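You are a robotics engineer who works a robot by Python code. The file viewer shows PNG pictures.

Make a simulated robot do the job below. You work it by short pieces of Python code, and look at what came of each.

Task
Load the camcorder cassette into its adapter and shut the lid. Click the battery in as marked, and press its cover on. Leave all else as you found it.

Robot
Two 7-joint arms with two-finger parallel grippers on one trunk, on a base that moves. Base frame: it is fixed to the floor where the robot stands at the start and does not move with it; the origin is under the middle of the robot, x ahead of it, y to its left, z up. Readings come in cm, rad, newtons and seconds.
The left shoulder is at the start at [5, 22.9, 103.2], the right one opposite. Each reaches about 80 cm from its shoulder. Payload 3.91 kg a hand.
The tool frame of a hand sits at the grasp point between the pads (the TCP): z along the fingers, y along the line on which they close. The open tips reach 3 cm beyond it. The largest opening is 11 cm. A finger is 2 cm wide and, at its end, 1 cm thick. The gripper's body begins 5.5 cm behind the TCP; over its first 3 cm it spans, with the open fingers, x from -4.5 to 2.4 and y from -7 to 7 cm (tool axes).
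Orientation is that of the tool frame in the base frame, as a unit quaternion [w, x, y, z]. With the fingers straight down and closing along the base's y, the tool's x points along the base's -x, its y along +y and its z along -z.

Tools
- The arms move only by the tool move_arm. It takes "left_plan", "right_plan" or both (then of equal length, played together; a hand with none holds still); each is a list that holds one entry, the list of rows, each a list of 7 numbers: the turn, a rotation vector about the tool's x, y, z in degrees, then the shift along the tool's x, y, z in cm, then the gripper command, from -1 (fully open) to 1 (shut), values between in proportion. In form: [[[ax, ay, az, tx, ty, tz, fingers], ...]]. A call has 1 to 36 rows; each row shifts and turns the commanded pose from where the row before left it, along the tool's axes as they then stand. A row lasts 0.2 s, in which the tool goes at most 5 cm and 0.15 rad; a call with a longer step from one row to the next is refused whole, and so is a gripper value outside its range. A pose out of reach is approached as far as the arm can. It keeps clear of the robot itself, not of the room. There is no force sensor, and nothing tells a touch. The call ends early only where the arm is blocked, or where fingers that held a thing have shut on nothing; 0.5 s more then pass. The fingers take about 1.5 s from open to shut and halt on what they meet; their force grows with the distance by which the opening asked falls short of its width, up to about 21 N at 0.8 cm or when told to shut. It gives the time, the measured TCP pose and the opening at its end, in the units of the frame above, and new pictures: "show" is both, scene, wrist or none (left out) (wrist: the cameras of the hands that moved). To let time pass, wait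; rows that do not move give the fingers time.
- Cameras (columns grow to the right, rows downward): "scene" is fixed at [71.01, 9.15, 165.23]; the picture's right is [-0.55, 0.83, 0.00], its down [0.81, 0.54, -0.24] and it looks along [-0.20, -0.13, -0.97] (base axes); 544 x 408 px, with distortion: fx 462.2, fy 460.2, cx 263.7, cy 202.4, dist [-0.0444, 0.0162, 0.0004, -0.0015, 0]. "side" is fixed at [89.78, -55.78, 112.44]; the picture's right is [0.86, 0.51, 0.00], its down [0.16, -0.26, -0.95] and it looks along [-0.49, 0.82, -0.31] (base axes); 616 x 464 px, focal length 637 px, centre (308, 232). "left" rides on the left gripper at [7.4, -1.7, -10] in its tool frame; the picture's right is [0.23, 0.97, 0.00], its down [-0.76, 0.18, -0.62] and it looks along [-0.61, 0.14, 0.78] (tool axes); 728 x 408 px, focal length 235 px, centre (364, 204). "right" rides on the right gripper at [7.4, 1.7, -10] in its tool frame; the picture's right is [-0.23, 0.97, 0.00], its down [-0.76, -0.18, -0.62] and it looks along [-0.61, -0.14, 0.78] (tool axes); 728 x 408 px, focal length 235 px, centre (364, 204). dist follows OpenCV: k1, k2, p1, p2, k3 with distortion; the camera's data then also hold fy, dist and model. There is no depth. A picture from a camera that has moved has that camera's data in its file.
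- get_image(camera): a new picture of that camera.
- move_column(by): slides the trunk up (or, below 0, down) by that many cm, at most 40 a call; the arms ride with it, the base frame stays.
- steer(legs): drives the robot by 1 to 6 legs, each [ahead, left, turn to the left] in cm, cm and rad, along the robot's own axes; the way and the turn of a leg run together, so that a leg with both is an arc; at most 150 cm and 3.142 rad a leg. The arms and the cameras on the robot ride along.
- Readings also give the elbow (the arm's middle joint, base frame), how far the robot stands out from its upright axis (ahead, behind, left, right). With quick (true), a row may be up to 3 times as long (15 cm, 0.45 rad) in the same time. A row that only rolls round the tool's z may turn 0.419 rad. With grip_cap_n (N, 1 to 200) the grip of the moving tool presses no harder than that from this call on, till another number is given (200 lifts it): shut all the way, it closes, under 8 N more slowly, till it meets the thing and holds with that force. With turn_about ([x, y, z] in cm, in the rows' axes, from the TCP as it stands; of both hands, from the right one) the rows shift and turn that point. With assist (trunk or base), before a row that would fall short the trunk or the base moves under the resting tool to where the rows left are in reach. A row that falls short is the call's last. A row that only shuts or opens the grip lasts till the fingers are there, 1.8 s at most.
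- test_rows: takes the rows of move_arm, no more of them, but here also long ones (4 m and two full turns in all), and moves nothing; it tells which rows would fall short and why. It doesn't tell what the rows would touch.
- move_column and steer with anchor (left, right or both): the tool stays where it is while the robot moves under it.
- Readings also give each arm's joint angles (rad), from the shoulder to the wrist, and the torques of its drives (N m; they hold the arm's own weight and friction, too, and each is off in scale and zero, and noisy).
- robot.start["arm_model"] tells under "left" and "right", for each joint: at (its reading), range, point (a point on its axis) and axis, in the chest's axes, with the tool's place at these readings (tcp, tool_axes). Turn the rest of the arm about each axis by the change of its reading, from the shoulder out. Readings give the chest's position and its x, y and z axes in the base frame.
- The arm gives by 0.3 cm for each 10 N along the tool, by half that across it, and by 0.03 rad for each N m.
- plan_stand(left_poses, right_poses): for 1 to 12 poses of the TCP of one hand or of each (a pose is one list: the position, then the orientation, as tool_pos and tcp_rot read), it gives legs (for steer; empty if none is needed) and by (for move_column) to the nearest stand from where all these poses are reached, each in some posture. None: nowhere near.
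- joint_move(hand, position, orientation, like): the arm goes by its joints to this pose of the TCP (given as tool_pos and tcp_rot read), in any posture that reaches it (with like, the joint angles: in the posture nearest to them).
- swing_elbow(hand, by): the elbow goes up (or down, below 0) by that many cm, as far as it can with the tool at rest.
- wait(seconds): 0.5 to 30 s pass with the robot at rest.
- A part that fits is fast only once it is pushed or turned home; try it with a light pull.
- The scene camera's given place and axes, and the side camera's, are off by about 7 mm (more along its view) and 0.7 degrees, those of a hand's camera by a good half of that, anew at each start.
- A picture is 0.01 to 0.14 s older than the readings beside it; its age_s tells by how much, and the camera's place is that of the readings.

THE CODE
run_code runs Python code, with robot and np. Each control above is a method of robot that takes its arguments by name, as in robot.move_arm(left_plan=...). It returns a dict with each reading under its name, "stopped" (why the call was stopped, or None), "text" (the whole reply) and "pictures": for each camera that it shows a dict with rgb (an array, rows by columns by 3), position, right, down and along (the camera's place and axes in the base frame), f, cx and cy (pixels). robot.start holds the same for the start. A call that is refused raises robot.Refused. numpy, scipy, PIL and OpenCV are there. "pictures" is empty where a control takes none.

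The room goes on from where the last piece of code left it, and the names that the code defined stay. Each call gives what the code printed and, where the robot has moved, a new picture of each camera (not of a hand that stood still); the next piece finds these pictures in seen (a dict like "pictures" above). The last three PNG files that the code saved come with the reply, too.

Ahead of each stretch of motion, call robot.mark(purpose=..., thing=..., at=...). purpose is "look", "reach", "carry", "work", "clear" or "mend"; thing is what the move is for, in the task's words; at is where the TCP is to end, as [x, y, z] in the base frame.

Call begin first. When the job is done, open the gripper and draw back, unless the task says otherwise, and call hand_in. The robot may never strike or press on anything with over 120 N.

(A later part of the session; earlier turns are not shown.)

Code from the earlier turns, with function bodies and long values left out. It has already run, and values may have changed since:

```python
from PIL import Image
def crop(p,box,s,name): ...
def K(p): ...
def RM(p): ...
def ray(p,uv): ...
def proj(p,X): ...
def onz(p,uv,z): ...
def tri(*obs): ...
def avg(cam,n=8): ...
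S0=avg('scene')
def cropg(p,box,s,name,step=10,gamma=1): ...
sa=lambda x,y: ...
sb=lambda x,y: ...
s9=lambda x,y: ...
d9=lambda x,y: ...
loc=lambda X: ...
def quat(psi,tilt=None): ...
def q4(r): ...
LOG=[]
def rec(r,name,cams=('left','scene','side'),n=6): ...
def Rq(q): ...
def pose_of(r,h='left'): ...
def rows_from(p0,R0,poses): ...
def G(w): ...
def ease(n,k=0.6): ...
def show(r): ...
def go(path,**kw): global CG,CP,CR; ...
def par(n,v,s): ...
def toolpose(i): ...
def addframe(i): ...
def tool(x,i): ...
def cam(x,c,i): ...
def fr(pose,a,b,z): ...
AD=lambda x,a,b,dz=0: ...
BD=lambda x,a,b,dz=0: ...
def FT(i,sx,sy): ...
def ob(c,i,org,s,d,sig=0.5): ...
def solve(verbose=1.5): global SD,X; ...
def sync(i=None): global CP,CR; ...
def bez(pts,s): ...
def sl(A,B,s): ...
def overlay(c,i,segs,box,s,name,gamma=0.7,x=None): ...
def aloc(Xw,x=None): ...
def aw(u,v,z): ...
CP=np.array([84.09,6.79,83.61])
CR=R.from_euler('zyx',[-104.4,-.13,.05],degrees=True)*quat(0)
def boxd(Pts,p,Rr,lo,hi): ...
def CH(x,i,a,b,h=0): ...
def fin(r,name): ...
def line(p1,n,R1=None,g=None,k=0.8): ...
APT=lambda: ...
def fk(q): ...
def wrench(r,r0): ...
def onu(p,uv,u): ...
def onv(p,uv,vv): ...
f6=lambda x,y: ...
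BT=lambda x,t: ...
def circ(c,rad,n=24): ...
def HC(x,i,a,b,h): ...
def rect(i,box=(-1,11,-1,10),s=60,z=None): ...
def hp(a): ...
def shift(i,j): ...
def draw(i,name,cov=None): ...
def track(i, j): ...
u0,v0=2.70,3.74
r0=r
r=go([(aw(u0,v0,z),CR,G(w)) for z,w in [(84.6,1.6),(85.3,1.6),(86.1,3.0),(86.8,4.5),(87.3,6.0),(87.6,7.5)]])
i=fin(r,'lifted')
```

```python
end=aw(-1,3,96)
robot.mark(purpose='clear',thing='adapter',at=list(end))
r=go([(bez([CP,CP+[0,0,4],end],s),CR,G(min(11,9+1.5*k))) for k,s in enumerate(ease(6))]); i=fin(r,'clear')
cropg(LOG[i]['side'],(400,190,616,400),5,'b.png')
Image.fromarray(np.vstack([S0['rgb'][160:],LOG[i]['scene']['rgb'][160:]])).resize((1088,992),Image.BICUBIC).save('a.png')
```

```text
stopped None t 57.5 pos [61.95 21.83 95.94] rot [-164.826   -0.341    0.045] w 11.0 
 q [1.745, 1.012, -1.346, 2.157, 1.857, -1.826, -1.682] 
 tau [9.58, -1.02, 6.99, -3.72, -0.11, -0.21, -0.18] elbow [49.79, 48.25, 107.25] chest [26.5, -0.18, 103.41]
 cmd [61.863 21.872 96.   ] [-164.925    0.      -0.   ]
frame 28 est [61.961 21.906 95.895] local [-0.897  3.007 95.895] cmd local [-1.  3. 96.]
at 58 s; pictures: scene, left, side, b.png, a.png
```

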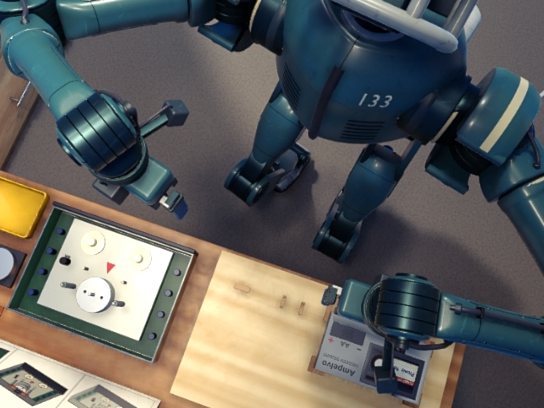

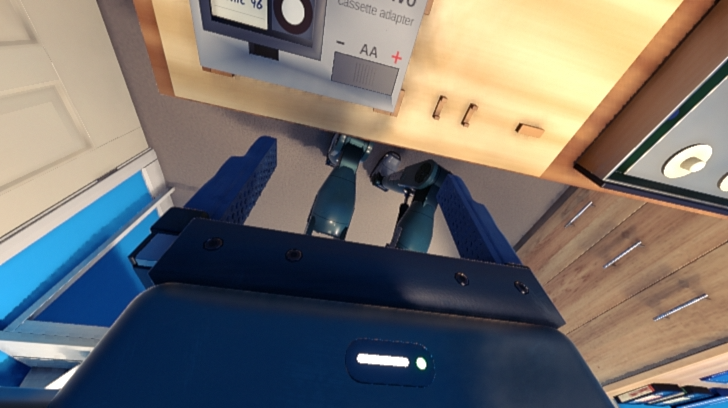

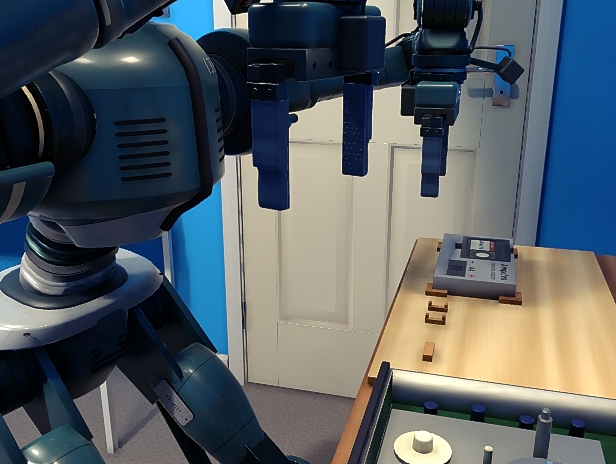

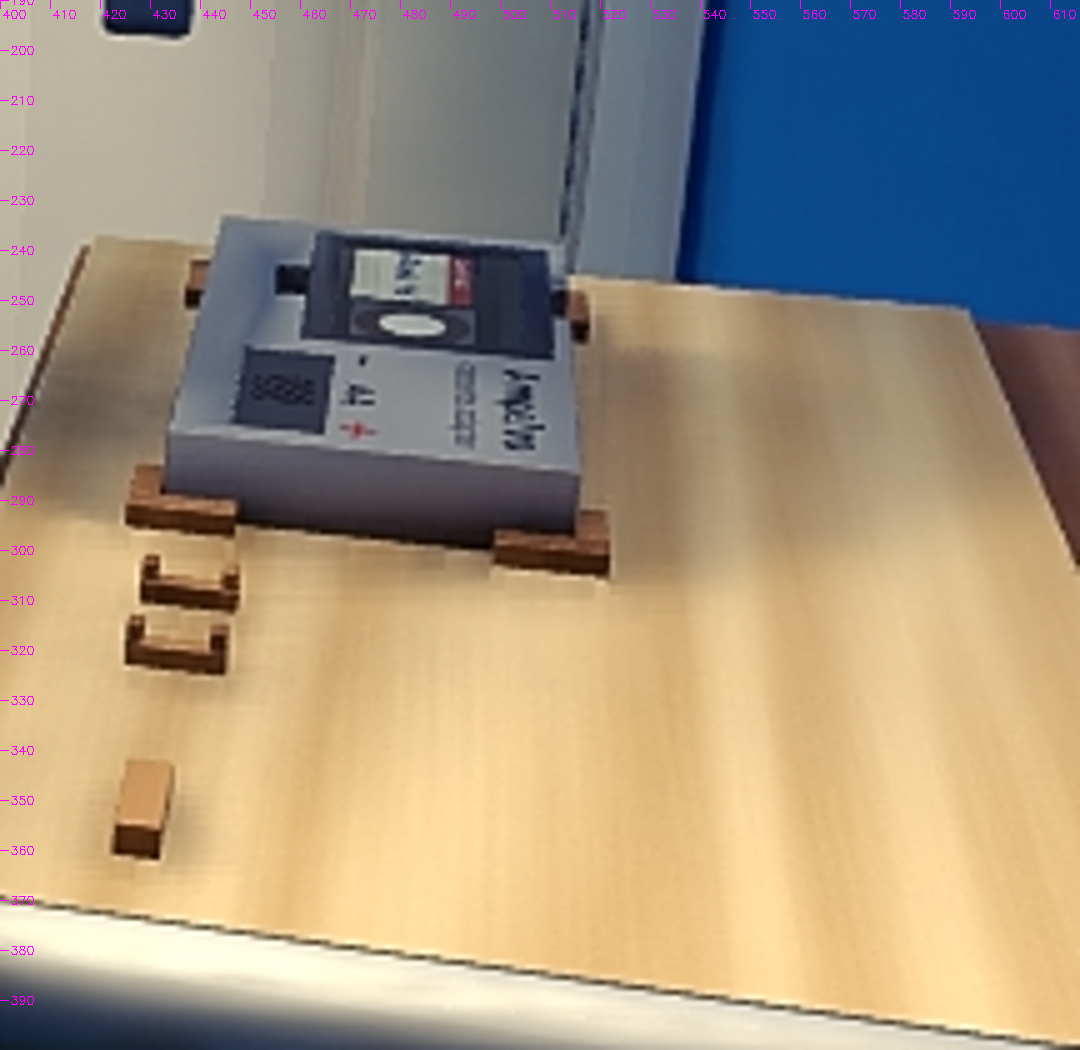

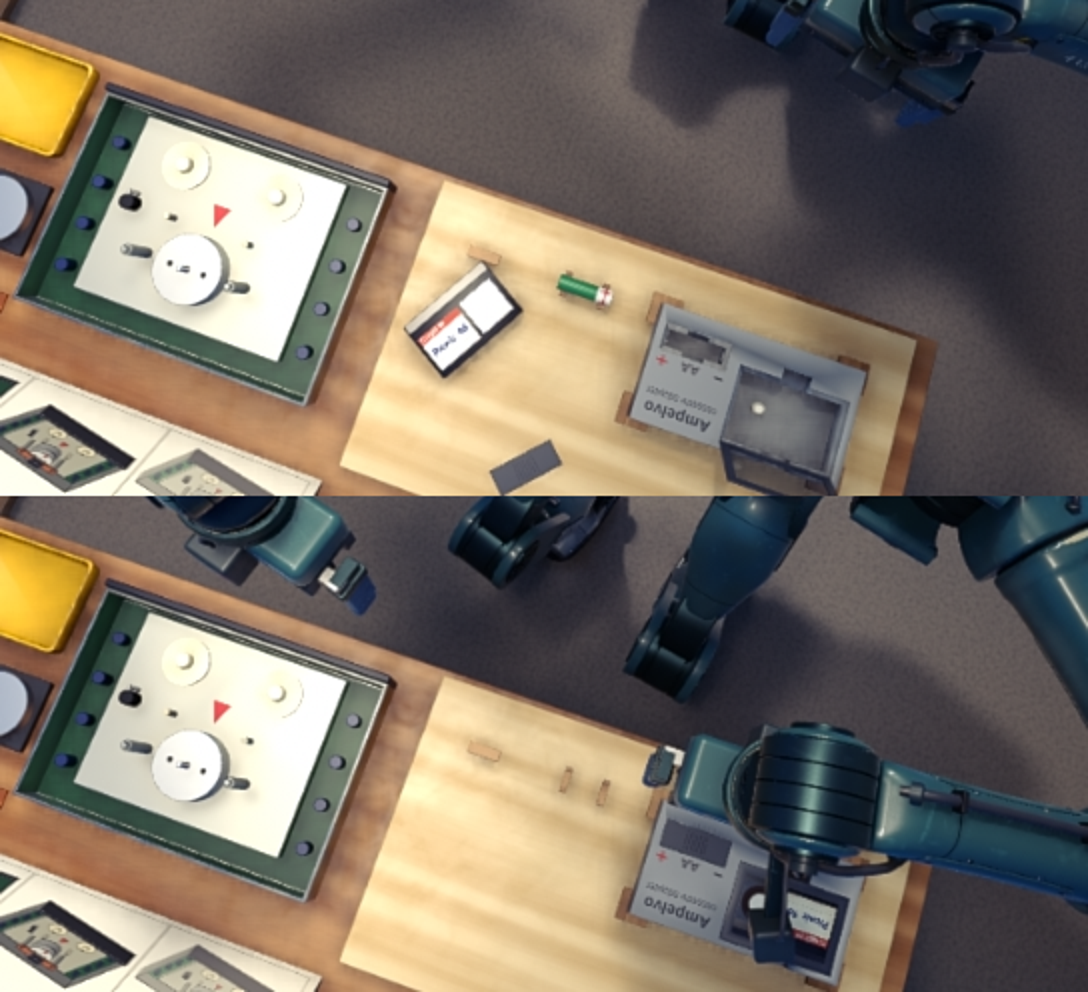

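Request:
hand_in()

```text
Handed in.
```

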